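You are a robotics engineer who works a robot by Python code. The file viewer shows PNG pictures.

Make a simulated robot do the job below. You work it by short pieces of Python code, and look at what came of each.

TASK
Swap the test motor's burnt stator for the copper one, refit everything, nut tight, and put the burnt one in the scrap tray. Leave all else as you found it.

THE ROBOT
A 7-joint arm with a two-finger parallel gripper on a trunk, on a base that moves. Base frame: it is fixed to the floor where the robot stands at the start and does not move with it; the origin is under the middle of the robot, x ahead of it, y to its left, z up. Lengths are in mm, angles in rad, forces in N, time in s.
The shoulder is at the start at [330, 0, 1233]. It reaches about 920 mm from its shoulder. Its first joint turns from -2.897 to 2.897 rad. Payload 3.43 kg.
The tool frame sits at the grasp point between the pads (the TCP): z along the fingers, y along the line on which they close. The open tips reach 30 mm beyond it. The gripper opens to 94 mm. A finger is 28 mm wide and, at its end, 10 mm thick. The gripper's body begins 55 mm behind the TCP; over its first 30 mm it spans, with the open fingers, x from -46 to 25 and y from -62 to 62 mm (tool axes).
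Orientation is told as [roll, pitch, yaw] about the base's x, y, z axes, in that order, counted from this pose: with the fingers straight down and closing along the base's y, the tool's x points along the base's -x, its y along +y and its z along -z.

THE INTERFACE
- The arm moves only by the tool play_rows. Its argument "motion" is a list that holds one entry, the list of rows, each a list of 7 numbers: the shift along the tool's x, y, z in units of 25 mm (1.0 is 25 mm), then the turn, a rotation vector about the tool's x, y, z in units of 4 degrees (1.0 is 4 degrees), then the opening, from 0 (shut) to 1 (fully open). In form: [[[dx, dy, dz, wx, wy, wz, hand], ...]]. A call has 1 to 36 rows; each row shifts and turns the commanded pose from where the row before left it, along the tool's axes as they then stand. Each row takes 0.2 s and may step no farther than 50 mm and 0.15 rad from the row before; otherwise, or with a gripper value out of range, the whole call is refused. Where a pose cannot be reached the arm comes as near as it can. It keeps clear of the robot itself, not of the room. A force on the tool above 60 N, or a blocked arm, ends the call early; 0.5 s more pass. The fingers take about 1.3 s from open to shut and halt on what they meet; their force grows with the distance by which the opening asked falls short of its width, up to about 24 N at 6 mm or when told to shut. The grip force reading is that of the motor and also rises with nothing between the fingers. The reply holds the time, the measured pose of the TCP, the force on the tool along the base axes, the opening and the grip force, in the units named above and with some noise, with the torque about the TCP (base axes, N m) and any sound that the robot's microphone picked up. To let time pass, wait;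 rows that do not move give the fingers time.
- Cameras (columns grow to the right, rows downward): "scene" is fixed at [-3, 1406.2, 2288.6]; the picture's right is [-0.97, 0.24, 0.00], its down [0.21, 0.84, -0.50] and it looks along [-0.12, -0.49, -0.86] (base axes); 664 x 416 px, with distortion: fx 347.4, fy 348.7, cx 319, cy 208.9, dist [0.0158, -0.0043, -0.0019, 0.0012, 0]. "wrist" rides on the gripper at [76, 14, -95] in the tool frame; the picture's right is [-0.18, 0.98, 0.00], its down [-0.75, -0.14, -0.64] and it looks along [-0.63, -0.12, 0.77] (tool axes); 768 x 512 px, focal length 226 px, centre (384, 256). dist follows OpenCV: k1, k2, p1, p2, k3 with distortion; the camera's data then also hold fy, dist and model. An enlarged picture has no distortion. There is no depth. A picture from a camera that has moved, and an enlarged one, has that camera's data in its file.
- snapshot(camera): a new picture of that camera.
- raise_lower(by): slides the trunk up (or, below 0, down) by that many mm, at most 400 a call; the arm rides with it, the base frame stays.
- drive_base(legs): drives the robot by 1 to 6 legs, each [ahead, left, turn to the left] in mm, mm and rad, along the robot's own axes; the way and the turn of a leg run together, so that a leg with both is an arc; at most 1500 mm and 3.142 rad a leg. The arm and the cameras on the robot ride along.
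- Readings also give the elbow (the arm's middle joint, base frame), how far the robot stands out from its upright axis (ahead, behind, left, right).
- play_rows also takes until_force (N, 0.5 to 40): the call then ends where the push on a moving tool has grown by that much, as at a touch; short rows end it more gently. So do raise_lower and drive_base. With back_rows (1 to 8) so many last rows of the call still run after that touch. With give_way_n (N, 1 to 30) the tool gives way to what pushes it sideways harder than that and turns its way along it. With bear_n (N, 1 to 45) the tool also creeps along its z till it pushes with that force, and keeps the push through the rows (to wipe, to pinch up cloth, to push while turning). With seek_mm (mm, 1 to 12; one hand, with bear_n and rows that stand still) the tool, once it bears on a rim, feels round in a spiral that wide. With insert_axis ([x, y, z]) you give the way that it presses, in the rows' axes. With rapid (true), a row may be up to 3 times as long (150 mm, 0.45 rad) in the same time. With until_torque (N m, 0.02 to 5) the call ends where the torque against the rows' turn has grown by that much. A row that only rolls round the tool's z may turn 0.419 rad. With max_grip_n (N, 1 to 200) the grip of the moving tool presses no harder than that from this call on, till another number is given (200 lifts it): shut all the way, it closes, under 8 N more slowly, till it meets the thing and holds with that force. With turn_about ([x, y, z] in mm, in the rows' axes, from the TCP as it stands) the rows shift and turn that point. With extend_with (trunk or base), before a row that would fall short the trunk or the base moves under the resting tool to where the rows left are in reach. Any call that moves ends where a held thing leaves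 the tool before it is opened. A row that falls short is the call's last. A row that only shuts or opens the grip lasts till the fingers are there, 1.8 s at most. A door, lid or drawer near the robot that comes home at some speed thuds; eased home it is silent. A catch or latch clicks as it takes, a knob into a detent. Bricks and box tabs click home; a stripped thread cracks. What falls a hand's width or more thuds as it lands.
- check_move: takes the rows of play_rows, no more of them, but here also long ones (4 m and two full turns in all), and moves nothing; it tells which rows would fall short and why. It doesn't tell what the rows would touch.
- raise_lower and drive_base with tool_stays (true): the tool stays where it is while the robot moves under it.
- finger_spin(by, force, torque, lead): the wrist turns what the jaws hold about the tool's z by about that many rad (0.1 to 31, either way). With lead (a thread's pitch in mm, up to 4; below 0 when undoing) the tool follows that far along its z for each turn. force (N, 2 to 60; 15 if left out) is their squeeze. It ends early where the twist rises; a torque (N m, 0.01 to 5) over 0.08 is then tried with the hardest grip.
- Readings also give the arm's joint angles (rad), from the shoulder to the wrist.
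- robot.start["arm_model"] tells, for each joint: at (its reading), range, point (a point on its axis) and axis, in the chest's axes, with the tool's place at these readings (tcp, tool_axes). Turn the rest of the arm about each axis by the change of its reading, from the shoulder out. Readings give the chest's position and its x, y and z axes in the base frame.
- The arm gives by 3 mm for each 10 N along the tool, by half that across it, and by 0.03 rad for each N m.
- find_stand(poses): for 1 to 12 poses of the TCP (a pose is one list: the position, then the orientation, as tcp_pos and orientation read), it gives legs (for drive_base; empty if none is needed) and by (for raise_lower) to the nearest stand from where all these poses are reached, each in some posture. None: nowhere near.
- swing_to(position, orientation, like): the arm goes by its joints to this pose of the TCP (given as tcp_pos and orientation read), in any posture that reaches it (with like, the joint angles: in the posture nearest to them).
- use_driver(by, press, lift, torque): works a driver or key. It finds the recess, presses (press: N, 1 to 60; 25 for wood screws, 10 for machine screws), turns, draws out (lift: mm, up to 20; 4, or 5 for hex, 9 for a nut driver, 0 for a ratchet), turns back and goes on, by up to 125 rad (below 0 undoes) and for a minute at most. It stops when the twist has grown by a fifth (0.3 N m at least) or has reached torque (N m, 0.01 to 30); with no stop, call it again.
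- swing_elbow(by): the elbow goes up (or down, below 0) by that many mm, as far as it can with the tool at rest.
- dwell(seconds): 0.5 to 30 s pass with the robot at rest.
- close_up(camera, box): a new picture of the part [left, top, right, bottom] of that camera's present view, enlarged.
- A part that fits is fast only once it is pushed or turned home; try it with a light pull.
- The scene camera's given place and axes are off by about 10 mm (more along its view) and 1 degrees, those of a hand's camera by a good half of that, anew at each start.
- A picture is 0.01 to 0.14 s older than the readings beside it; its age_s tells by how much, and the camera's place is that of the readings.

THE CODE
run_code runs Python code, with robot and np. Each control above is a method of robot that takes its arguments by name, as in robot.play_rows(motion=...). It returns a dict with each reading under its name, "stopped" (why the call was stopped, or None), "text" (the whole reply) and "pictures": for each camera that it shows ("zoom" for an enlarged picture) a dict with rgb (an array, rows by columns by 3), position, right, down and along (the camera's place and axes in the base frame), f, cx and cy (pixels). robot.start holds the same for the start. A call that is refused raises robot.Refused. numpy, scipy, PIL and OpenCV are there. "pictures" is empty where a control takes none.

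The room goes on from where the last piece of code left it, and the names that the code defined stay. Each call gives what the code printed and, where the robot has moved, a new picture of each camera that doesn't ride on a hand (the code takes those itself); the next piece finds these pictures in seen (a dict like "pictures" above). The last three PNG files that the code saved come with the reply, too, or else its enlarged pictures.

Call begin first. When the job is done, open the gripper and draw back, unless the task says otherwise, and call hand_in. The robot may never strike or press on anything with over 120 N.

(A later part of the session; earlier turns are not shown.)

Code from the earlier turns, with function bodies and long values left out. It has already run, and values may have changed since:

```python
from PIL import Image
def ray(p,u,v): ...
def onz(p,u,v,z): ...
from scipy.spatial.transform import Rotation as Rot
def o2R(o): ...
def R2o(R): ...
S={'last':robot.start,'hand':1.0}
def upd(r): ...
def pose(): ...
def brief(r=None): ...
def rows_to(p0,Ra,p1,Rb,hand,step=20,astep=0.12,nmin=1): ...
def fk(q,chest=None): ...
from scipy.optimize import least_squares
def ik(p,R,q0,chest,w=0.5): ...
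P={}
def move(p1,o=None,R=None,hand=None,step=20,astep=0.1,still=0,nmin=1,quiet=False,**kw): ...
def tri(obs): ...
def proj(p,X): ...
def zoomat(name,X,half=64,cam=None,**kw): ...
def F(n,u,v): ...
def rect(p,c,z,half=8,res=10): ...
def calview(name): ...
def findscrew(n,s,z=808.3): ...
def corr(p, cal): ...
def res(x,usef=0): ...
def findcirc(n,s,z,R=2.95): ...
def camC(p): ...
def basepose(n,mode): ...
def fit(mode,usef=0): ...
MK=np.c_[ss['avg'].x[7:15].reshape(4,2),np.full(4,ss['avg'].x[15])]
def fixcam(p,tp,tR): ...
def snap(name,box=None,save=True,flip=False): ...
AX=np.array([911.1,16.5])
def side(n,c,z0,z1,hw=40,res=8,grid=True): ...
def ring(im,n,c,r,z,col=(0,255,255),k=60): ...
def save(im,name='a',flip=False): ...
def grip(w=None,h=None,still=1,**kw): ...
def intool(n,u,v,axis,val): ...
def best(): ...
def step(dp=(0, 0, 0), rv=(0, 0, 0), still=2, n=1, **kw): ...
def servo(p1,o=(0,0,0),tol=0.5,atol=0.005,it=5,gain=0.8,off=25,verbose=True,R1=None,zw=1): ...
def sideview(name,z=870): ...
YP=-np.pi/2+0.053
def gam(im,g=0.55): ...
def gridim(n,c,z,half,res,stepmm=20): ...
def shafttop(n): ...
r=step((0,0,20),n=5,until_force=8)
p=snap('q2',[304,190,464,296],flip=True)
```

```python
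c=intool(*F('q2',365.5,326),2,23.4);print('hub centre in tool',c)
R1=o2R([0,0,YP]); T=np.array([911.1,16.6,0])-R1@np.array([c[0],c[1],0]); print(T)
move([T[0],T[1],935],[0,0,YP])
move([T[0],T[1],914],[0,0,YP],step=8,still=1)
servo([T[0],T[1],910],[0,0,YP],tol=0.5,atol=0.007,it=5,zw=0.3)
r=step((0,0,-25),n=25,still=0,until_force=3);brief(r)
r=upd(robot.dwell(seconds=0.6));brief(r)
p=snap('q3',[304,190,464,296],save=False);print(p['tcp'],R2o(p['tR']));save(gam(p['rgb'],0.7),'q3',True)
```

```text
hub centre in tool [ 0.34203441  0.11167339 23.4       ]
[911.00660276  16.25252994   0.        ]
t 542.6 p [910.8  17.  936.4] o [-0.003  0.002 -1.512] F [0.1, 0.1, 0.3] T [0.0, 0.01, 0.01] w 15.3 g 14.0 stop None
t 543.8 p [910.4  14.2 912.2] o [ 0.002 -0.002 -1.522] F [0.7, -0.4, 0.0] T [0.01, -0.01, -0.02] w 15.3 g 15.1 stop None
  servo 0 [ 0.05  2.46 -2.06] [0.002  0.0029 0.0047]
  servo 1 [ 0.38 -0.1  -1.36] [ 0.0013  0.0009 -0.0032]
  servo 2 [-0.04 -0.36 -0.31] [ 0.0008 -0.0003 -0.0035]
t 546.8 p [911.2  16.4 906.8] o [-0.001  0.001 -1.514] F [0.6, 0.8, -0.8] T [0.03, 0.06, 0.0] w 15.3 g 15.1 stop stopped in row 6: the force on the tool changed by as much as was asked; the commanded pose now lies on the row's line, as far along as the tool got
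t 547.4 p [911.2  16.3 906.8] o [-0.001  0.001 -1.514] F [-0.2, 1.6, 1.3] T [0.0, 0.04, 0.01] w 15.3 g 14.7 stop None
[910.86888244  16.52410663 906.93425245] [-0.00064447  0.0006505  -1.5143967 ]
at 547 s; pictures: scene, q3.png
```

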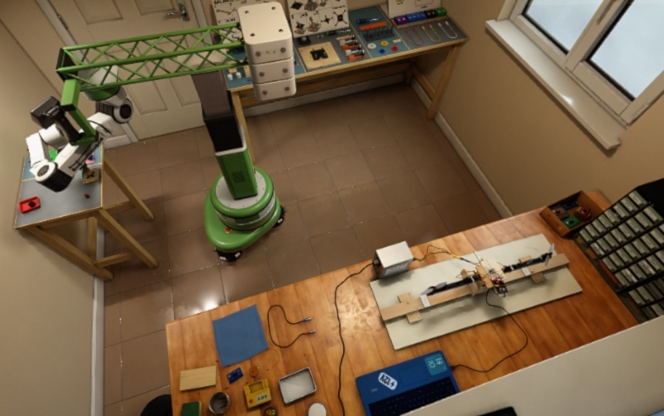

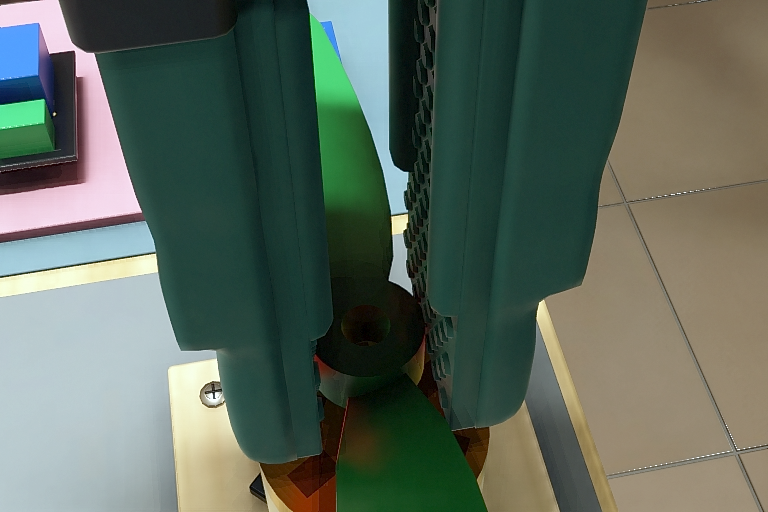

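```python
def vispose(name='_v',verbose=True):
    p0=snap('_t',save=False); uv=proj(p0,MK); c_=(uv.max(0)+uv.min(0))/2; h=max(64,(uv.max(0)-uv.min(0))[0]/2+14,((uv.max(0)-uv.min(0))[1]/2+14)*1.5)
    c_=np.clip(c_,[h,h/1.5],[768-h,512-h/1.5])
    p=snap(name,[c_[0]-h,c_[1]-h/1.5,c_[0]+h,c_[1]+h/1.5],save=False)
    ob=[]
    for m in MK:
        Xw,q=findcirc(name,m,m[2])
        if q>0.5 and np.linalg.norm(Xw-m)<2.5: ob.append((m,proj(p,Xw)))
    C=camC(p)
    def res(x):
        C2=Rot.from_rotvec(x[3:]*1e-3).as_matrix()@C; r=[]
        for m,uv in ob:
            d=C2.T@(m-p['position']-x[:3]); r+=list((np.array([p['cx'],p['cy']])+p['f']*d[:2]/d[2]-uv)*d[2]/p['f']/0.05)
        return np.r_[r,x[:3]/0.5,x[3:]/0.8]
    s_=least_squares(res,np.zeros(6)); x=s_.x; dR=Rot.from_rotvec(x[3:]*1e-3).as_matrix()
    q=dict(p); q['position']=p['position']+x[:3]; q['right'],q['down'],q['along']=(dR@C).T
    q['tR']=dR@p['tR']; q['tcp']=q['position']+dR@(p['tcp']-p['position']); P[name]=q
    if verbose: print('  vis n=%d'%len(ob),'tcp',q['tcp'].round(2),'shift',x.round(2),'res',np.abs(s_.fun[:2*len(ob)]).max().round(2) if ob else None)
    return q['tcp'],q['tR'],len(ob)
tp,tR,n_=vispose()
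print('hub top',(tp+tR@c).round(2))
save(gam(P['_v']['rgb'],0.7),'a',True)
```

```text
vis n=2 tcp [911.31  16.29 906.46] shift [ 0.41 -0.22 -0.47 -0.06 -0.22  0.12] res 0.43
hub top [911.39  16.65 883.06]
at 547 s; pictures: a.png
```

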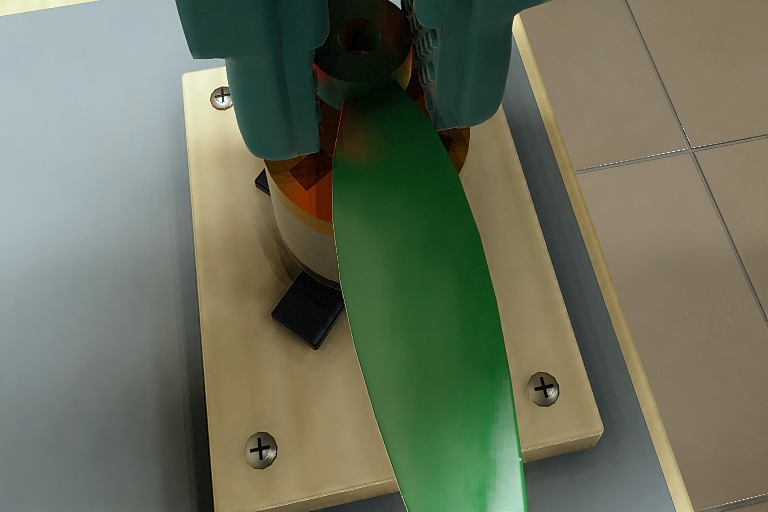

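```python
r=step((0,0,2.0),n=1,still=1)
r=step((-0.2,0.7,0),n=1,still=2);brief(r)
tp,tR,n_=vispose()
r=step((0,0,-23),n=30,still=0,until_force=3.5);brief(r)
r=upd(robot.dwell(seconds=1.0));brief(r)
tp,tR,n_=vispose()
p=snap('q4',[304,190,464,296],save=False);save(gam(p['rgb'],0.7),'q4',True)
```

```text
t 548.7 p [910.9  16.6 908.2] o [-0.001 -0.001 -1.514] F [0.5, 0.5, 0.1] T [-0.02, 0.0, 0.0] w 15.3 g 14.0 stop None
  vis n=2 tcp [911.46  15.81 908.74] shift [ 0.15 -0.06  0.33 -0.07 -0.04  0.09] res 0.23
t 552.8 p [912.1  17.3 895.9] o [-0.001 -0.001 -1.514] F [-0.7, -0.2, 1.0] T [-0.01, 0.01, 0.04] w 15.3 g 14.5 stop stopped in row 18: the force on the tool changed by as much as was asked; the commanded pose now lies on the row's line, as far along as the tool got
t 553.8 p [912.2  17.4 895.5] o [-0.001 -0.001 -1.514] F [-0.4, -0.3, -1.3] T [-0.01, 0.01, -0.03] w 15.3 g 14.9 stop None
  vis n=2 tcp [911.2   16.77 896.43] shift [-0.5  -0.38  1.   -0.29  0.31  0.05] res 0.62
at 554 s; pictures: scene, q4.png
```

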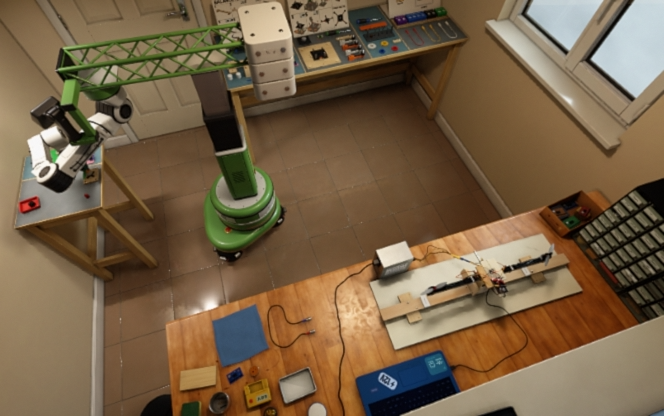

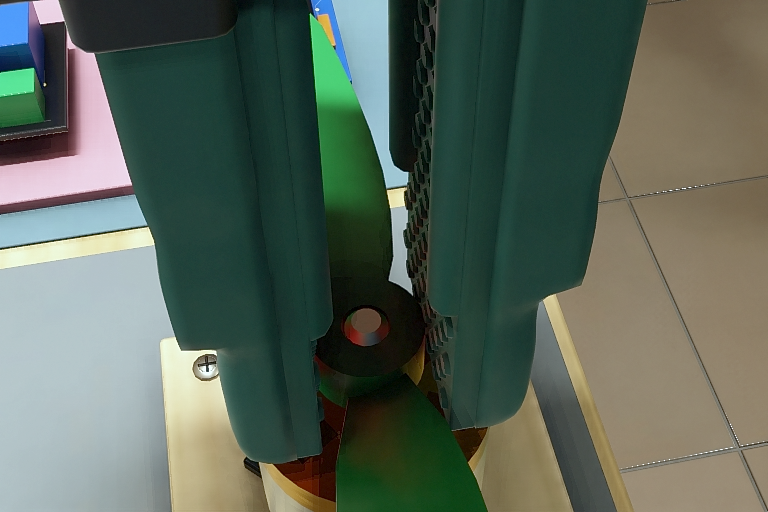

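```python
r=step((-0.3,-0.1,-11),n=15,still=0,until_force=5);brief(r)
r=upd(robot.dwell(seconds=1.0));brief(r)
tp,tR,n_=vispose()
p=snap('q5',[304,190,464,296],save=False);save(gam(p['rgb'],0.7),'q5',True)
save(gam(P['p2']['rgb'],0.7),'a',True)
```

```text
t 557.4 p [911.2  16.9 888.6] o [-0.001 -0.001 -1.514] F [-0.1, 1.6, 1.5] T [-0.01, 0.01, 0.04] w 15.3 g 14.5 stop stopped in row 15: the force on the tool changed by as much as was asked; the commanded pose now lies on the row's line, as far along as the tool got
t 558.4 p [911.2  16.9 888.6] o [-0.001 -0.001 -1.514] F [-0.3, -0.3, 1.0] T [-0.01, 0.03, 0.05] w 15.3 g 14.7 stop None
  vis n=2 tcp [911.37  16.86 889.17] shift [ 0.35 -0.13  0.22 -0.08 -0.11  0.19] res 0.25
at 558 s; pictures: scene, q5.png, a.png
```

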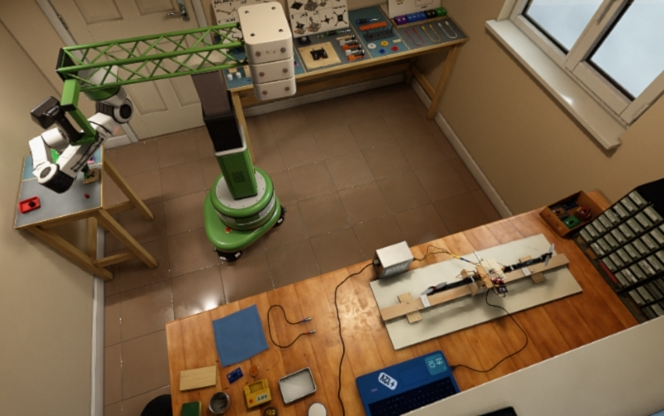

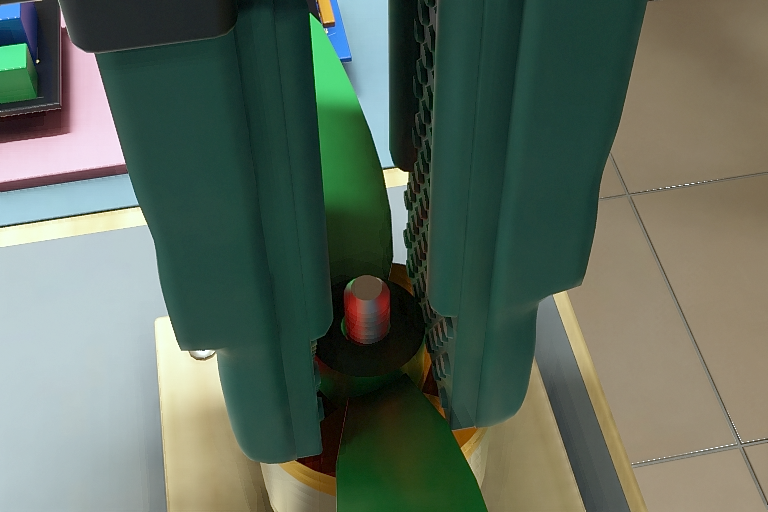

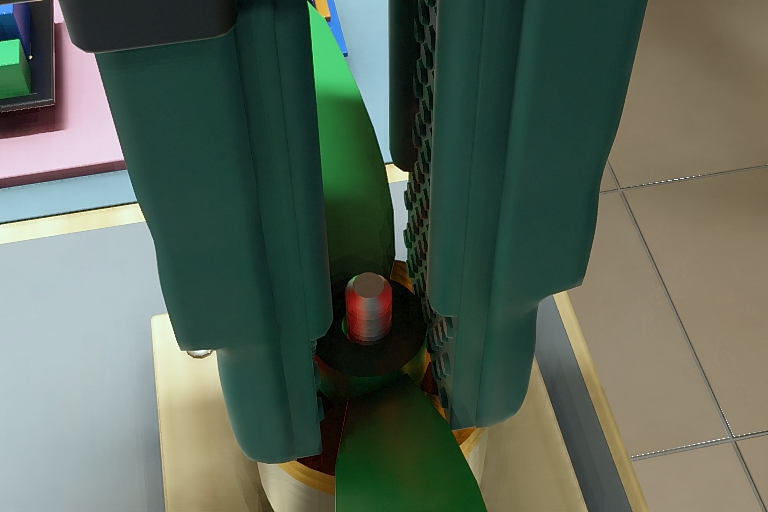

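```python
grip(w=30)
r=step((0,0,40),n=10,still=0,until_force=5);brief(r)
move([911,16.5,955],[0,0,-0.9])
sideview('s5')
save(np.hstack([side('s2',AX,815,880,24,12),side('s5',AX,815,880,24,12)]))
move([825,115,960],[0,-0.75,-0.9])
move([920,151,930],[0,0,0],step=30,hand=34/94)
r=upd(robot.swing_elbow(by=40));print(r['joint angles'],r['elbow'])
move([920,151,868],[0,0,0],step=15,still=2)
p=snap('k0',[304,170,464,276],flip=True)
im=p['rgb'].copy()
for r_,z_ in [(9.2,812.3),(9.2,800)]: ring(im,'k0',[920,151],r_,z_,k=40)
save(im,'k0',True)
```

```text
t 559.4 p [911.4  16.9 888.2] o [-0.001 -0.001 -1.514] F [-0.3, 1.3, -0.3] T [0.03, 0.02, 0.01] w 30.0 g 0.1 stop None
t 561.9 p [911.2  16.2 928.7] o [-0.001 -0.001 -1.514] F [0.6, 0.7, 0.1] T [0.02, -0.02, -0.04] w 30.0 g 0.1 stop None
t 563.8 p [912.9  17.  956. ] o [-0.005 -0.001 -0.903] F [0.0, 0.0, -0.1] T [0.01, 0.02, -0.01] w 30.0 g 0.0 stop None
t 565.8 p [823.7 114.  960.6] o [ 0.007 -0.747 -0.904] F [0.6, -0.2, -0.8] T [0.02, -0.01, 0.04] w 93.8 g 0.0 stop None
t 567.4 p [825.7 115.2 869.5] o [-0.003 -0.75  -0.897] F [-0.2, 0.5, -0.1] T [-0.02, 0.0, -0.02] w 93.8 g 0.0 stop None
t 568.8 p [823.4 115.8 960. ] o [-0.003 -0.748 -0.898] F [-0.1, 0.4, -0.2] T [0.02, -0.01, -0.03] w 93.8 g 0.0 stop None
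t 571.8 p [918.8 149.5 930. ] o [ 0.001 -0.001 -0.005] F [0.3, -0.5, 0.1] T [-0.02, 0.01, 0.02] w 33.9 g 0.1 stop None
[-1.307, 1.421, 1.754, 2.082, -1.346, -1.485, -0.792] [712.1, 404.3, 1174.1]
t 573.9 p [923.5 153.2 867.6] o [ 0.001 -0.002  0.003] F [0.5, 0.5, -0.5] T [-0.03, 0.01, 0.01] w 33.9 g 0.0 stop None
at 574 s; pictures: scene, a.png, k0.png
```

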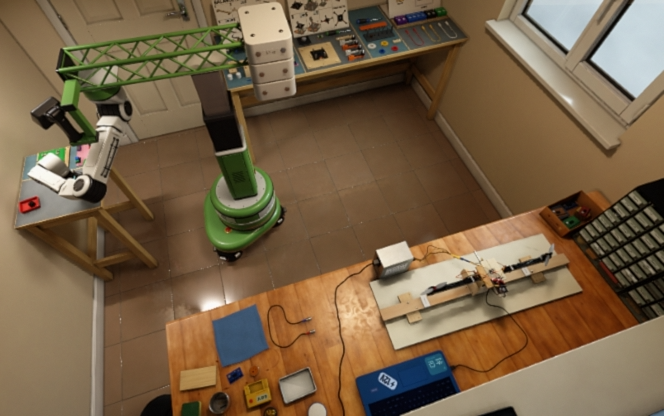

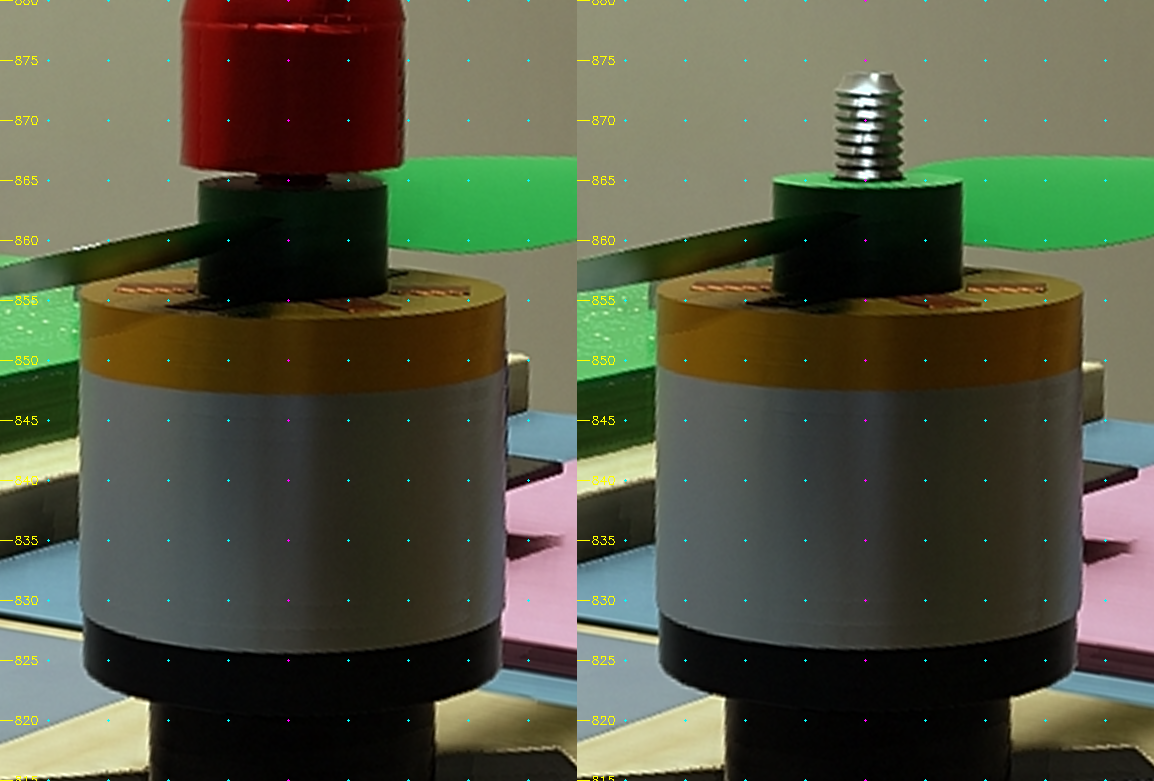

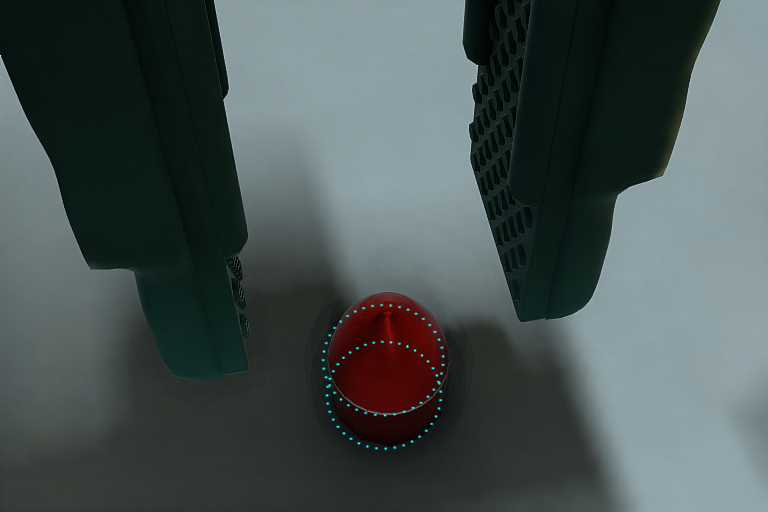

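```python
move([920.2,150.4,842],[0,0,0],step=6,still=1,until_force=3)
servo([920.2,150.4,837],[0,0,0],tol=0.6,atol=0.005,it=5)
p,R=best()
r=step((0,0,832.4-p[2]),n=4,until_force=3);brief(r)
grip(w=24)
grip(h=0,still=2,max_grip_n=18)
p=snap('k1',[304,190,464,296],flip=True);print(p['tcp'],R2o(p['tR']))
r=step((0,0,20),n=5,until_force=8);brief(r)
move([920,140,935],[0,0,0],still=2)
p=snap('k2',[304,190,464,296],save=False)
save(gam(P['n2']['rgb'],0.7),'a',True);save(gam(P['k2']['rgb'],0.7),'k2',True)
```

```text
t 575.6 p [919.3 150.6 842.5] o [ 0.001 -0.004  0.001] F [0.2, 0.5, 0.2] T [0.02, 0.01, 0.0] w 33.9 g 0.1 stop None
  servo 0 [ 1.27  0.18 -4.58] [-0.0017  0.0033 -0.0016]
  servo 1 [ 0.09  1.53 -1.17] [-0.0017  0.0028 -0.0016]
  servo 2 [ 0.68  0.12 -0.19] [ 0.0044 -0.0077 -0.0015]
  servo 3 [ 0.35 -0.34 -1.18] [-0.0011  0.0028  0.0066]
  servo 4 [-0.52 -0.54  0.34] [-0.0029  0.0016 -0.0033]
  servo 5 [-0.16 -0.24  0.32] [-0.0024  0.0011 -0.0018]
t 580.5 p [919.9 150.4 831.7] o [ 0.003 -0.001  0.002] F [0.1, -0.4, -0.7] T [0.0, 0.02, 0.03] w 33.9 g 0.0 stop None
t 581.5 p [920.4 150.1 831.8] o [-0.003  0.006  0.   ] F [0.5, -0.5, -0.6] T [0.04, -0.05, 0.02] w 24.2 g 0.1 stop None
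t 582.9 p [920.6 150.4 833.4] o [-0.003  0.006  0.   ] F [0.3, -0.6, 0.1] T [0.03, 0.02, 0.01] w 17.3 g 16.6 stop None
[920.56434036 150.26479262 833.26078085] [-0.00262013  0.00626889  0.00114084]
t 584.5 p [920.9 149.4 851.2] o [-0.003  0.006  0.   ] F [-0.1, 0.2, 0.0] T [0.04, -0.01, -0.04] w 17.3 g 16.4 stop None
t 586.0 p [918.4 140.  937.9] o [-0.006 -0.003  0.002] F [0.3, 0.5, -1.3] T [-0.02, -0.01, 0.01] w 17.3 g 16.5 stop None
at 586 s; pictures: scene, k1.png, a.png, k2.png
```

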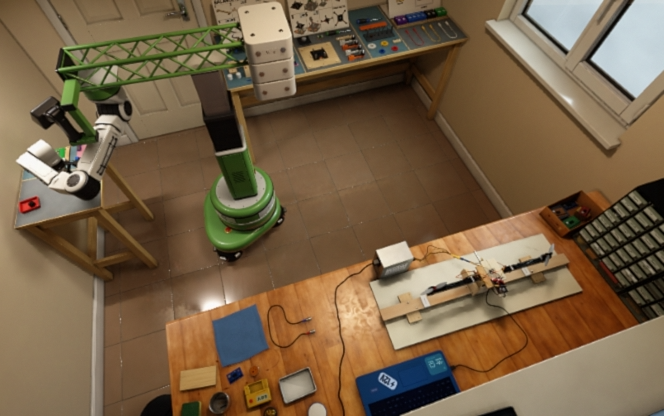

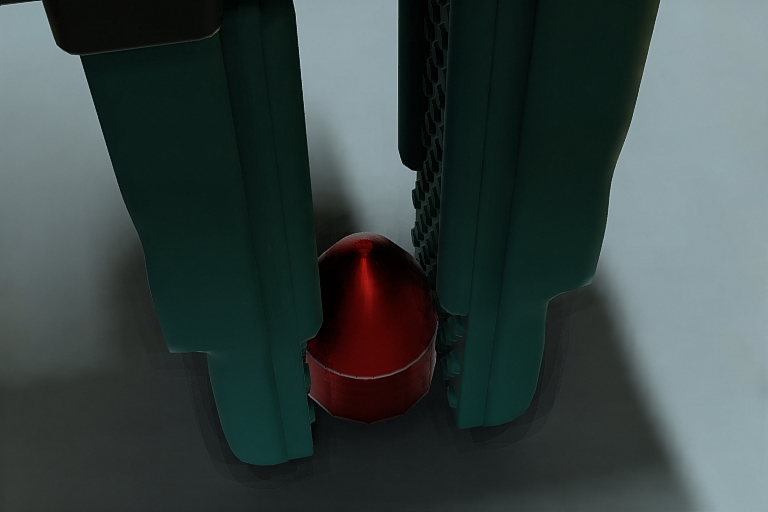

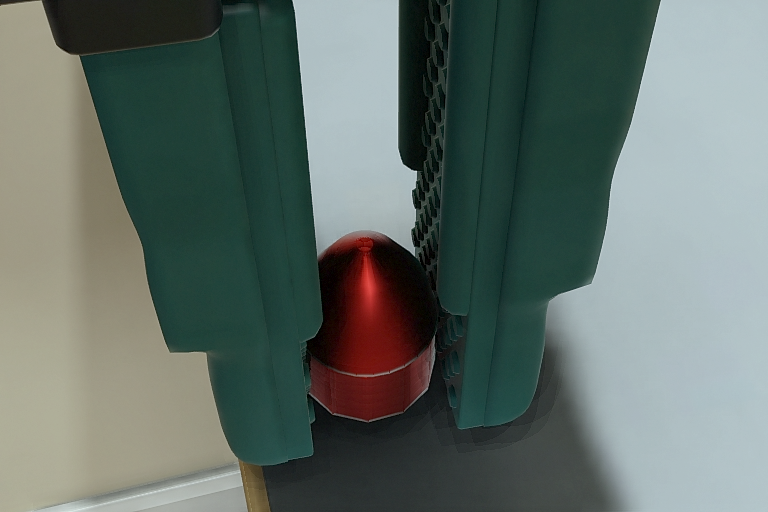

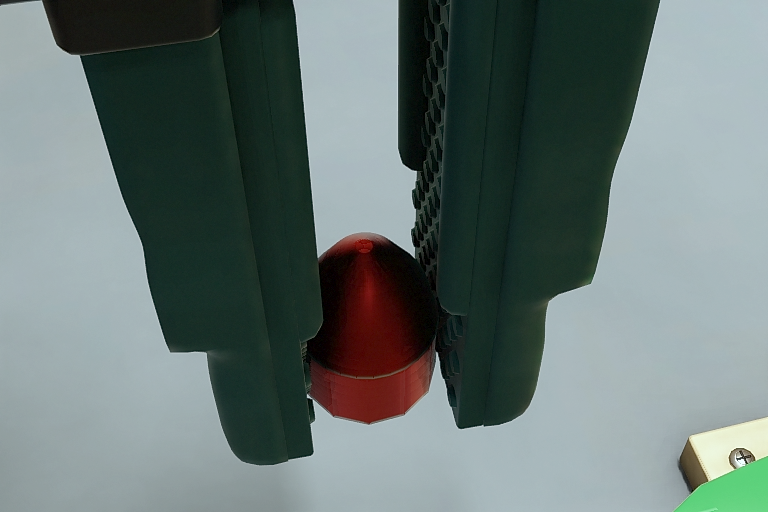

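```python
c=intool(*F('k2',365,246),2,32.9-27.1);print('nut tip in tool',c)
YN=1.2
R1=o2R([0,0,YN]); T=np.array([911.2,16.7,0])-R1@np.array([c[0],c[1],0]); print(T)
move([T[0],T[1],940],[0,0,YN])
r=upd(robot.swing_elbow(by=100));print(r['joint angles'],r['elbow'])
move([T[0],T[1],915],[0,0,YN],step=8,still=1)
servo([T[0],T[1],910.5],[0,0,YN],tol=0.5,atol=0.007,it=5,zw=0.3)
vispose()
r=step((0,0,-11),n=15,still=0,until_force=3);brief(r)
r=upd(robot.dwell(seconds=1.0));brief(r)
vispose()
p=snap('k3',[304,190,464,296],save=False);save(gam(p['rgb'],0.7),'k3',True)
```

```text
nut tip in tool [ 0.56293668 -0.13471266  5.8       ]
[911.278427    17.27349316   0.        ]
t 588.8 p [912.7  18.5 937.8] o [-0.002 -0.005  1.2  ] F [-0.6, 0.0, -0.5] T [-0.02, -0.01, -0.03] w 17.3 g 16.5 stop None
[-0.939, 1.443, 1.756, 2.147, -1.356, -1.491, -2.426] [824.6, 332.9, 1180.5]
t 590.8 p [909.5  17.2 913.2] o [0.003 0.004 1.197] F [0.2, -0.1, -0.7] T [-0.01, 0.02, -0.01] w 17.3 g 17.0 stop None
  servo 0 [ 1.49  0.39 -4.06] [ 0.0034 -0.0044  0.0027]
  servo 1 [ 0.18  0.17 -1.47] [-0.0052 -0.0013 -0.0065]
  servo 2 [ 0.71 -0.45  0.09] [ 0.0041 -0.0042  0.0024]
  servo 3 [ 0.52 -0.05 -0.39] [-0.002   0.0062  0.0032]
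  servo 4 [-0.75  0.42  0.19] [-0.0034 -0.003  -0.0058]
  servo 5 [-0.87 -0.55  0.96] [ 0.0045 -0.0042  0.0019]
  vis n=2 tcp [911.81  17.77 910.59] shift [-0.44 -0.18  1.04  0.29  0.2  -0.18] res 0.69
t 597.7 p [911.   16.4 900.9] o [0.004 0.006 1.198] F [-1.0, -1.0, -0.3] T [-0.05, 0.0, -0.04] w 17.3 g 16.2 stop stopped in row 13: the force on the tool changed by as much as was asked; the commanded pose now lies on the row's line, as far along as the tool got
t 598.7 p [911.   16.4 900.9] o [0.004 0.006 1.198] F [-2.5, -1.4, -0.6] T [-0.01, 0.02, -0.02] w 17.3 g 16.4 stop None
  vis n=2 tcp [911.43  17.06 902.35] shift [-0.11  0.92  0.58  0.59  0.04  0.11] res 0.19
at 599 s; pictures: scene, k3.png
```

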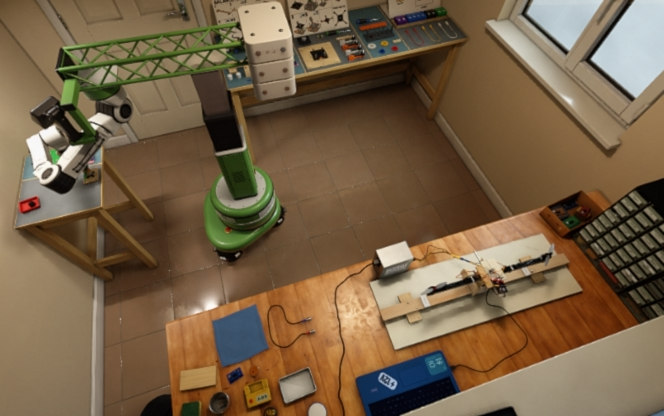

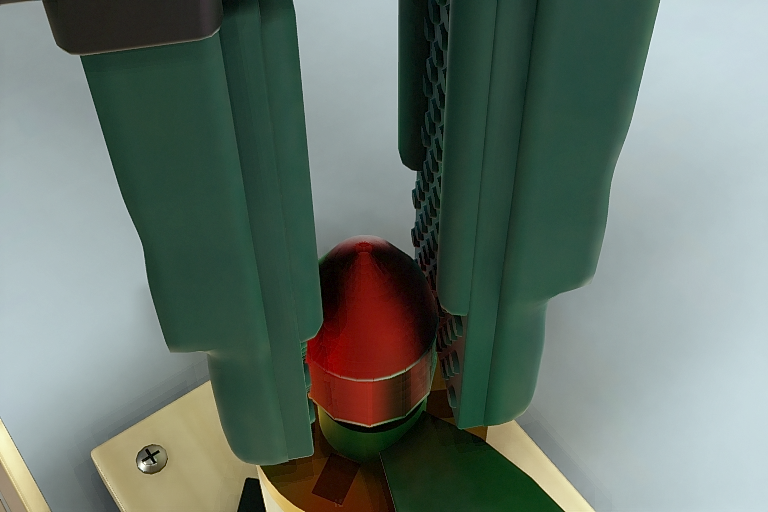

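```python
r=step((-0.25,-0.15,0),n=1,still=1)
r=upd(robot.play_rows(motion=[[[0,0,0,0,0,1.5,0]]*24+[[0,0,0,0,0,0,0]]*2],bear_n=3,until_torque=0.2));print(r['text'])
vispose()
p=snap('k4',[304,190,464,296],save=False);save(gam(p['rgb'],0.7),'k4',True)
```

```text
clock: 603.5
tcp_pos: [911.3, 15.6, 901.8]
orientation: [-0.004, 0.0, -0.688]
contact_force: [1.1, 2.9, 2.1]
torque: [0.03, -0.02, -0.03]
grip_width: 17.3
grip_force: 16.5
joint angles: [-0.888, 1.522, 1.923, 2.103, -1.346, -1.295, -0.567]
elbow: [843.8, 325.1, 1203.5]
joints allow a turn about the tool's z of: [0.0, -2.793]
the upper arm leant on something, up to 81 N
trunk travel left (down, up): [-431.0, 179.0]
robot x, y, heading: [254.5, 58.7, 0.002]
stands out: [770.0, 450.0, 339.0, 317.0]
chest position: [580.3, 60.0, 1235.8]
chest axes: [[1.0, -0.0005, -0.0002], [0.0005, 1.0, -0.0001], [0.0002, 0.0001, 1.0]]
hardest press of base, trunk or arm so far: 78 N
stops so far: 1
stopped in row 20: the arm was blocked (upper arm on the robot's body); the commanded pose is now the measured one
  vis n=2 tcp [911.56  16.36 901.79] shift [ 0.19  0.27 -0.29  0.3  -0.06 -0.62] res 0.55
at 604 s; hardest press of base, trunk or arm so far: 78 N; pictures: scene, k4.png
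```

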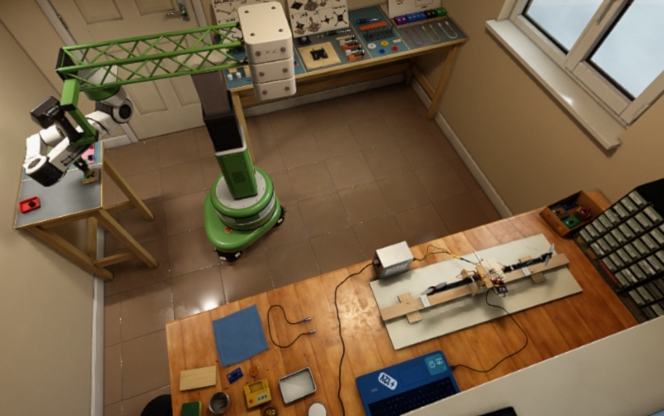

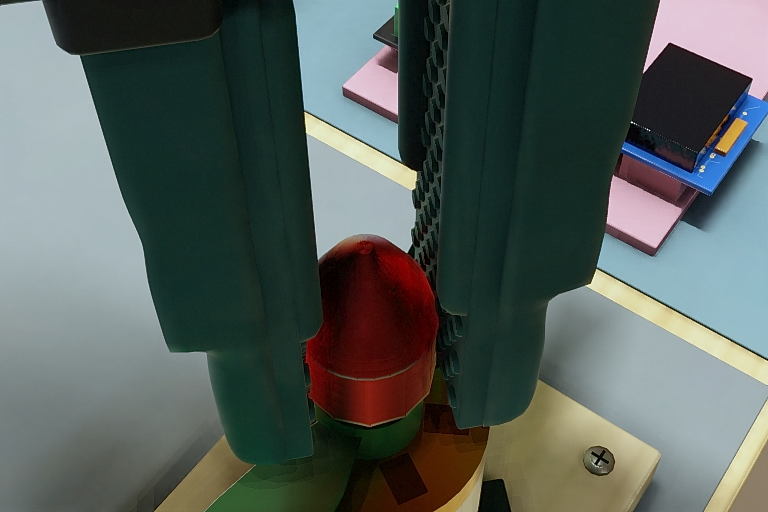

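```python
r=upd(robot.swing_elbow(by=-110));print(r['text'])
vispose()
p=snap('k5',[304,190,464,296],save=False);save(gam(p['rgb'],0.7),'k5',True)
r=robot.close_up(camera="scene", box=[10,60,170,200])
Image.fromarray(r['pictures']['zoom']['rgb']).save('a.png')
```

```text
clock: 604.6
tcp_pos: [911.3, 15.7, 901.8]
orientation: [-0.001, 0.003, -0.686]
contact_force: [-2.1, -0.6, -0.2]
torque: [0.07, 0.0, 0.02]
grip_width: 17.3
grip_force: 16.5
joint angles: [-0.988, 1.22, 1.724, 2.114, -1.194, -1.625, -0.456]
elbow: [802.7, 328.5, 1103.2]
the upper arm leant on something, up to 34 N
trunk travel left (down, up): [-431.0, 179.0]
robot x, y, heading: [254.5, 58.7, 0.002]
stands out: [767.0, 450.0, 343.0, 317.0]
chest position: [580.3, 59.8, 1236.0]
chest axes: [[1.0, -0.0005, -0.0002], [0.0005, 1.0, -0.0001], [0.0002, 0.0001, 1.0]]
hardest press of base, trunk or arm so far: 78 N
stops so far: 1
  vis n=2 tcp [911.58  16.19 901.96] shift [ 0.48  0.87 -0.04  0.42 -0.23  0.06] res 0.21
at 605 s; hardest press of base, trunk or arm so far: 78 N; pictures: scene, k5.png, a.png
```

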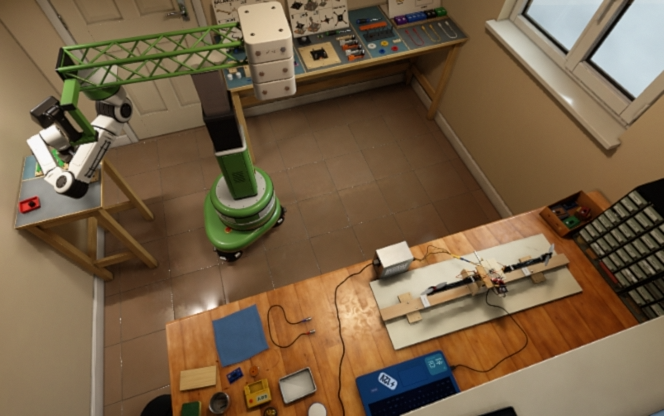

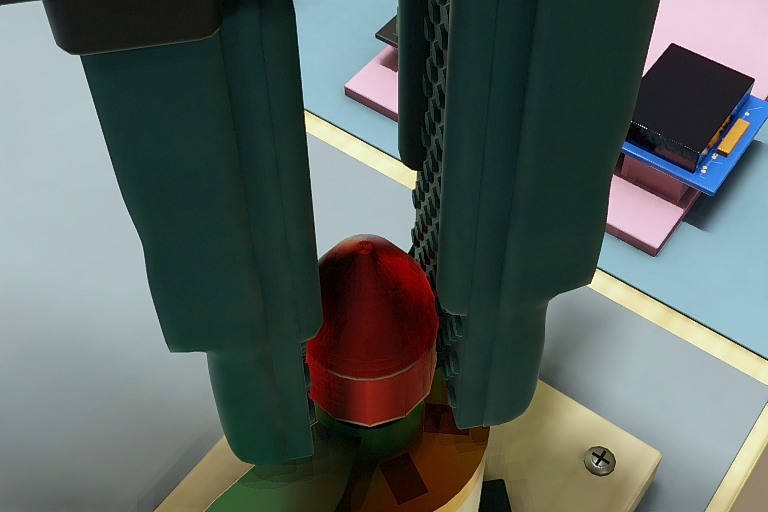

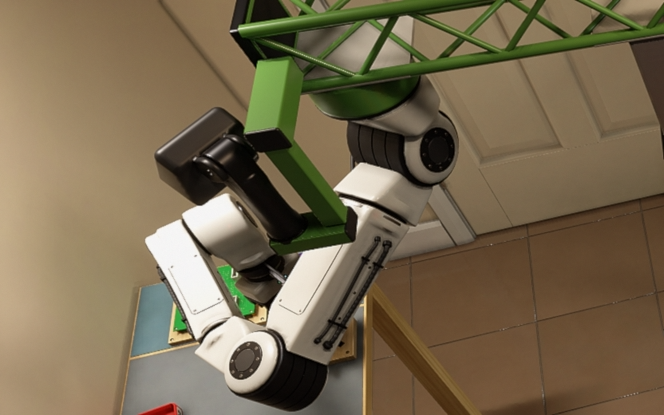

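```python
r=upd(robot.dwell(seconds=0.8));print(r['text'])
r=step((0,0,2.0),n=4,still=4);brief(r);print(r['mean force'],r['elbow'])
r=step((0,0,-2.0),n=2,still=4);brief(r);print(r['mean force'],r['elbow'])
```

```text
clock: 605.4
tcp_pos: [911.3, 15.7, 901.8]
orientation: [-0.003, 0.001, -0.686]
contact_force: [-0.4, 0.8, 0.4]
mean force: [-0.81, 0.58, 1.01]
torque: [0.04, -0.01, 0.03]
grip_width: 17.3
grip_force: 15.9
joint angles: [-0.99, 1.22, 1.726, 2.114, -1.196, -1.623, -0.456]
elbow: [800.8, 327.8, 1103.6]
trunk travel left (down, up): [-431.0, 179.0]
robot x, y, heading: [254.5, 58.7, 0.002]
stands out: [767.0, 450.0, 343.0, 317.0]
chest position: [580.2, 59.9, 1236.0]
chest axes: [[1.0, -0.0005, -0.0001], [0.0005, 1.0, -0.0001], [0.0001, 0.0001, 1.0]]
hardest press of base, trunk or arm so far: 78 N
stops so far: 1
t 607.1 p [911.3  15.7 901.8] o [-0.004  0.    -0.686] F [-1.7, -0.6, -5.7] T [-0.02, 0.02, -0.01] w 17.3 g 16.3 stop None
[-0.74, -0.47, -5.63] [800.8, 327.8, 1103.6]
t 608.4 p [911.3  15.7 901.8] o [-0.004  0.    -0.686] F [-1.6, 0.0, 0.3] T [-0.01, 0.05, 0.01] w 17.3 g 16.6 stop None
[-0.99, -0.7, 0.29] [800.8, 327.8, 1103.6]
at 608 s; hardest press of base, trunk or arm so far: 78 N; pictures: scene
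```

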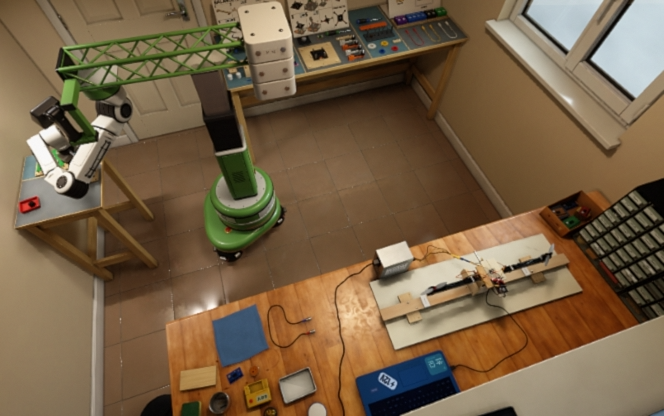

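```python
TURN={'a':0.0}
Y0=-0.686+np.pi/2
def stroke(ang=np.pi/2,g=15,ut=0.12,deg=6):
    z=max(898.0,901.8-TURN['a']/2/np.pi)
    S['hand']=28/94
    upd(robot.play_rows(motion=[[[0,0,0,0,0,0,S['hand']]]]))
    move([911.2,16.6,z],[0,0,Y0],astep=0.14,still=1,quiet=True)
    if S['last']['elbow'][2]>1075:
        upd(robot.swing_elbow(by=float(1055-S['last']['elbow'][2])))
    e=servo([911.2,16.6,z],[0,0,Y0],tol=0.9,atol=0.01,it=3,verbose=False)
    e0=S['last']['elbow'][2]
    S['hand']=0.0
    r=upd(robot.play_rows(motion=[[[0,0,0,0,0,0,0]]*2],max_grip_n=g))
    y0=r['orientation'][2]; n=int(round(np.degrees(ang)/deg)); d=ang/n
    r=upd(robot.play_rows(motion=[[[0,0,float(d/2/np.pi/25),0,0,float(d/np.radians(4)),0]]*n],until_torque=ut))
    TURN['a']+=y0-r['orientation'][2]
    print('turns %.2f'%(TURN['a']/2/np.pi),'err',e.round(1),'elbow',e0,r['elbow'][2],'j6',r['joint angles'][5],end=' ');brief(r)
    if 'leant' in r['text']: print(r['text'])
    return r
for i in range(2):
    r=stroke()
    if r['stopped'] or r['elbow'][2]>1150: break
p=snap('k6',[304,190,464,296],save=False);save(gam(p['rgb'],0.7),'k6',True)
```

```text
turns 0.25 err [0.7 0.3 1.6] elbow 1074.2 1147.8 j6 -1.478 t 619.7 p [911.1  16.6 900.4] o [-0.001  0.003 -0.681] F [2.5, -1.3, -3.8] T [-0.03, -0.01, -0.01] w 17.4 g 14.3 stop None
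turns 0.50 err [-0.5 -0.2  0.4] elbow 1068.4 1142.8 j6 -1.496 t 630.5 p [911.7  17.6 901.1] o [ 0.     0.004 -0.687] F [-4.5, 0.8, 2.9] T [0.05, 0.06, -0.01] w 17.6 g 14.5 stop None
at 630 s; hardest press of base, trunk or arm so far: 78 N; pictures: scene, k6.png
```

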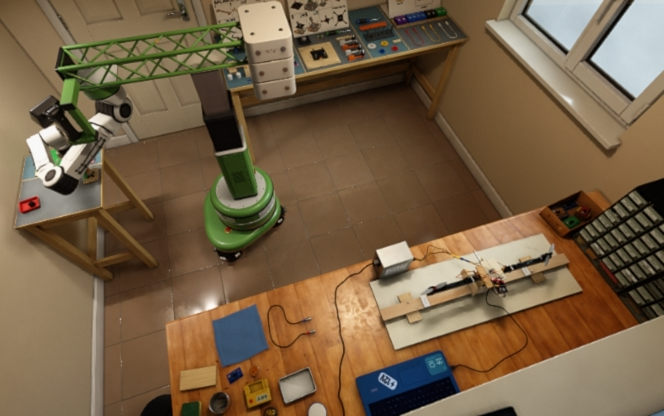

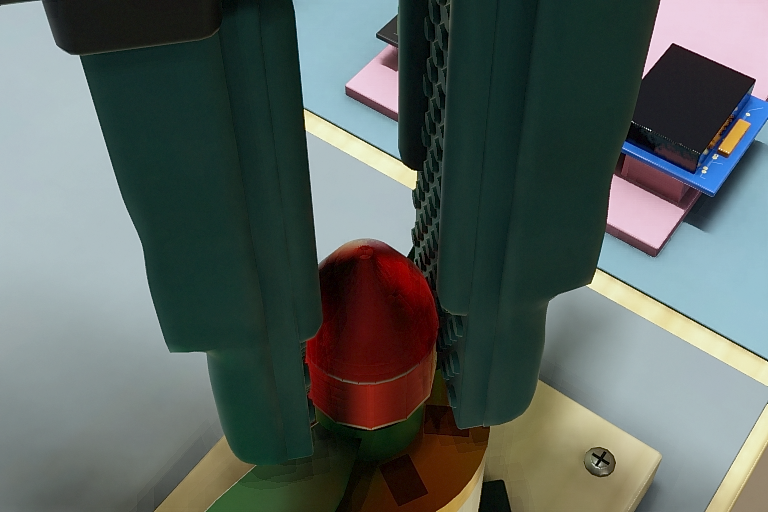

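```python
for i in range(9):
    r=stroke()
    if r['stopped'] or r['elbow'][2]>1160 or 'leant' in r['text']: break
p=snap('k6',[304,190,464,296],save=False);save(gam(p['rgb'],0.7),'k6',True)
```

```text
turns 0.75 err [ 0.1  0.2 -0.1] elbow 1065.9 1141.7 j6 -1.494 t 640.4 p [911.7  16.  900.9] o [-0.002 -0.008 -0.686] F [1.6, -2.6, 0.0] T [-0.12, 0.02, 0.0] w 17.5 g 13.5 stop None
turns 1.00 err [-0.7  0.4  0.1] elbow 1065.4 1141.0 j6 -1.499 t 650.8 p [911.3  17.  901.4] o [-0.006  0.003 -0.69 ] F [-0.9, -3.1, 0.5] T [0.03, -0.02, 0.03] w 17.5 g 14.0 stop None
turns 1.25 err [ 0.3 -0.7 -0.2] elbow 1063.2 1145.0 j6 -1.491 t 662.0 p [911.2  17.5 900.4] o [ 0.001  0.003 -0.688] F [-1.4, -0.8, -2.9] T [0.01, -0.02, 0.0] w 17.3 g 14.3 stop None
turns 1.50 err [-0.   0.5 -0.7] elbow 1067.8 1143.5 j6 -1.494 t 671.9 p [911.6  16.5 900.5] o [-0.004 -0.002 -0.687] F [-0.3, 3.9, -0.2] T [0.15, -0.01, 0.01] w 17.5 g 14.0 stop None
turns 1.75 err [ 0.4 -0.4  0.2] elbow 1065.5 1144.1 j6 -1.482 t 680.6 p [911.8  16.5 900.3] o [-0.004 -0.007 -0.687] F [3.1, -2.0, 1.2] T [0.01, -0.09, 0.03] w 17.8 g 14.1 stop None
turns 2.00 err [-0.5 -0.2  0.4] elbow 1067.8 1147.5 j6 -1.482 t 691.6 p [911.9  17.  899.4] o [-0.001  0.002 -0.683] F [-2.9, 1.7, 0.5] T [0.02, 0.09, -0.01] w 17.5 g 14.2 stop None
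turns 2.25 err [-0.7  1.5 -0.5] elbow 1072.4 1147.2 j6 -1.485 t 702.7 p [910.8  16.5 898.1] o [-0.003  0.005 -0.687] F [-1.9, 3.5, 0.0] T [0.11, 0.0, 0.0] w 17.3 g 15.0 stop None
turns 2.50 err [ 0.3 -0.  -0.3] elbow 1072.0 1145.3 j6 -1.475 t 713.4 p [911.5  16.9 899.5] o [-0.004 -0.002 -0.685] F [0.8, 2.0, 4.0] T [0.0, 0.0, 0.0] w 17.3 g 13.7 stop None
turns 2.75 err [0.5 0.4 0.1] elbow 1069.6 1144.9 j6 -1.48 t 723.2 p [911.4  16.3 898.8] o [ 0.001  0.004 -0.689] F [0.1, 3.3, 0.0] T [0.0, -0.02, 0.02] w 17.4 g 13.9 stop None
at 723 s; hardest press of base, trunk or arm so far: 78 N; pictures: scene, k6.png
```

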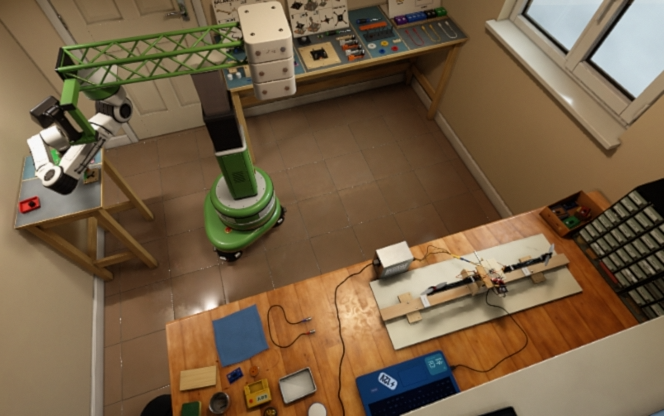

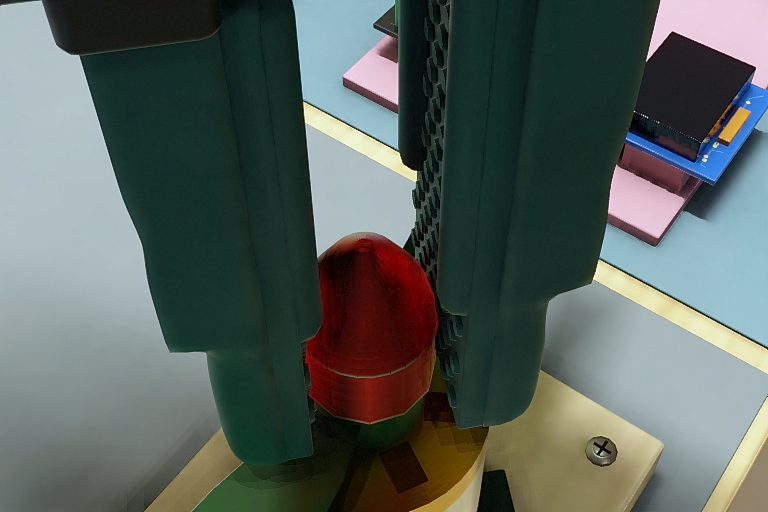

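```python
for i in range(7):
    r=stroke(g=200,ut=0.1,deg=3)
    if r['stopped'] or r['elbow'][2]>1160 or 'leant' in r['text']: break
print(r['text'])
r=upd(robot.dwell(seconds=0.8));brief(r)
p=snap('k7',[304,190,464,296],save=False);save(gam(p['rgb'],0.7),'k7',True)
```

```text
turns 3.00 err [-0.  -0.5  0.3] elbow 1066.2 1150.0 j6 -1.475 t 734.2 p [911.3  16.5 897.8] o [-0.001  0.002 -0.681] F [0.2, -0.7, 1.0] T [-0.03, -0.04, 0.02] w 17.4 g 23.6 stop None
turns 3.25 err [-0.2 -0.8 -0.6] elbow 1074.7 1149.1 j6 -1.47 t 747.4 p [911.9  15.9 899.5] o [ 0.    -0.004 -0.687] F [3.6, -1.9, 0.1] T [0.0, -0.08, 0.02] w 17.2 g 24.4 stop None
turns 3.50 err [ 0.  -0.2 -0.7] elbow 1075.4 1149.4 j6 -1.473 t 759.7 p [911.5  16.4 895.8] o [ 0.001  0.003 -0.682] F [4.0, -2.2, -0.4] T [-0.01, -0.09, 0.0] w 17.3 g 23.8 stop None
turns 3.66 err [ 0.2 -0.3  0.7] elbow 1072.8 1121.3 j6 -1.539 t 772.0 p [911.8  16.6 898.3] o [-0.012  0.    -0.134] F [-0.4, -1.6, 0.5] T [-0.01, 0.01, -0.05] w 17.3 g 23.5 stop stopped in row 20: the torque grew by the amount asked; the commanded pose is now the measured one
clock: 772.0
tcp_pos: [911.8, 16.6, 898.3]
orientation: [-0.012, 0.0, -0.134]
contact_force: [-0.4, -1.6, 0.5]
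torque: [-0.01, 0.01, -0.05]
grip_width: 17.3
grip_force: 23.5
joint angles: [-0.979, 1.278, 1.777, 2.105, -1.22, -1.539, -1.026]
elbow: [809.7, 333.5, 1121.3]
joints allow a turn about the tool's z of: [1.745, -2.269]
trunk travel left (down, up): [-433.0, 177.0]
robot x, y, heading: [254.4, 58.8, 0.002]
stands out: [767.0, 450.0, 344.0, 317.0]
chest position: [581.5, 58.6, 1238.6]
chest axes: [[1.0, -0.0003, -0.0002], [0.0003, 1.0, 0.0], [0.0002, 0.0, 1.0]]
hardest press of base, trunk or arm so far: 78 N
stops so far: 1
stopped in row 20: the torque grew by the amount asked; the commanded pose is now the measured one
t 772.8 p [911.8  16.6 898.3] o [-0.013  0.002 -0.132] F [-1.7, -1.2, 1.1] T [-0.04, 0.02, -0.05] w 17.3 g 23.6 stop None
at 773 s; hardest press of base, trunk or arm so far: 78 N; pictures: scene, k7.png
```

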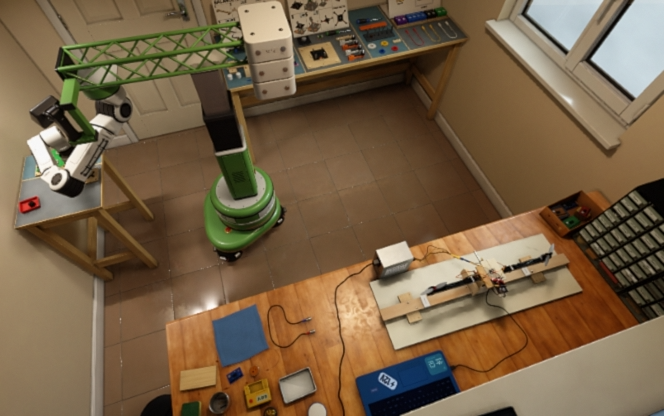

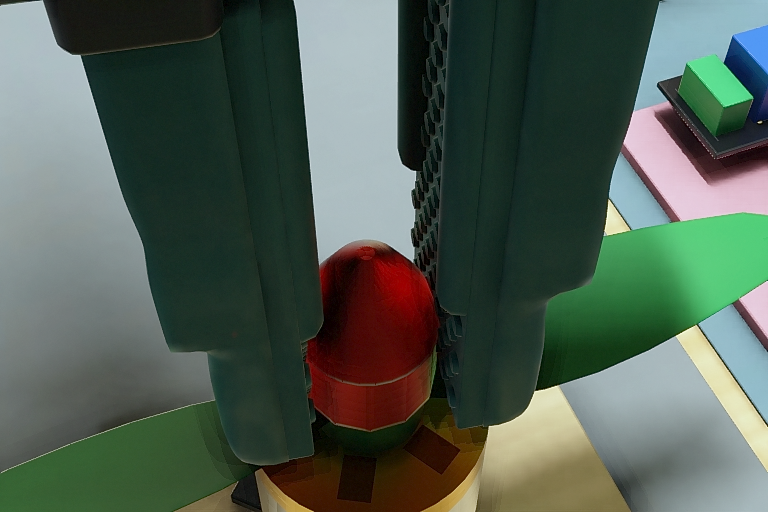

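```python
def tq(n=3):
    v=[]
    for i in range(n):
        r=upd(robot.dwell(seconds=0.5)); v.append(r['torque'])
    return np.mean(v,0)
for i in range(10):
    r=upd(robot.play_rows(motion=[[[0,0,0,0,0,0.15,0]]*2+[[0,0,0,0,0,0,0]]*2]))
    t_=tq()
    print(i,'yaw',S['last']['orientation'][2],'tq',t_.round(3),'w',S['last']['grip_width'],'F',S['last']['mean force'],[l for l in r['text'].split('\n') if 'sound' in l or 'hear' in l or 'crack' in l])
    if t_[2]>0.17: break
p=snap('k8',[304,190,464,296],save=False);save(gam(p['rgb'],0.7),'k8',True)
```

```text
0 yaw -0.149 tq [0.023 0.02  0.027] w 17.3 F [-0.51, -0.14, 1.07] []
1 yaw -0.167 tq [0.007 0.03  0.05 ] w 17.3 F [-0.93, -0.56, 0.97] []
2 yaw -0.192 tq [0.03  0.043 0.06 ] w 17.3 F [-0.8, -0.84, 0.99] []
3 yaw -0.21 tq [0.01  0.033 0.05 ] w 17.3 F [-0.88, -0.16, 0.79] []
4 yaw -0.229 tq [0.013 0.03  0.057] w 17.3 F [-0.95, -0.73, 0.99] []
5 yaw -0.254 tq [0.027 0.007 0.057] w 17.3 F [-0.5, -0.26, 1.03] []
6 yaw -0.272 tq [ 0.037 -0.003  0.053] w 17.3 F [-0.98, -0.31, 0.12] []
7 yaw -0.294 tq [0.013 0.003 0.05 ] w 17.3 F [-1.02, -0.42, -0.16] []
8 yaw -0.312 tq [0.033 0.003 0.11 ] w 17.3 F [-1.15, -0.18, 0.14] []
9 yaw -0.337 tq [-0.003 -0.003  0.087] w 17.4 F [-0.85, -0.4, 0.08] []
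at 797 s; hardest press of base, trunk or arm so far: 78 N; pictures: scene, k8.png
```

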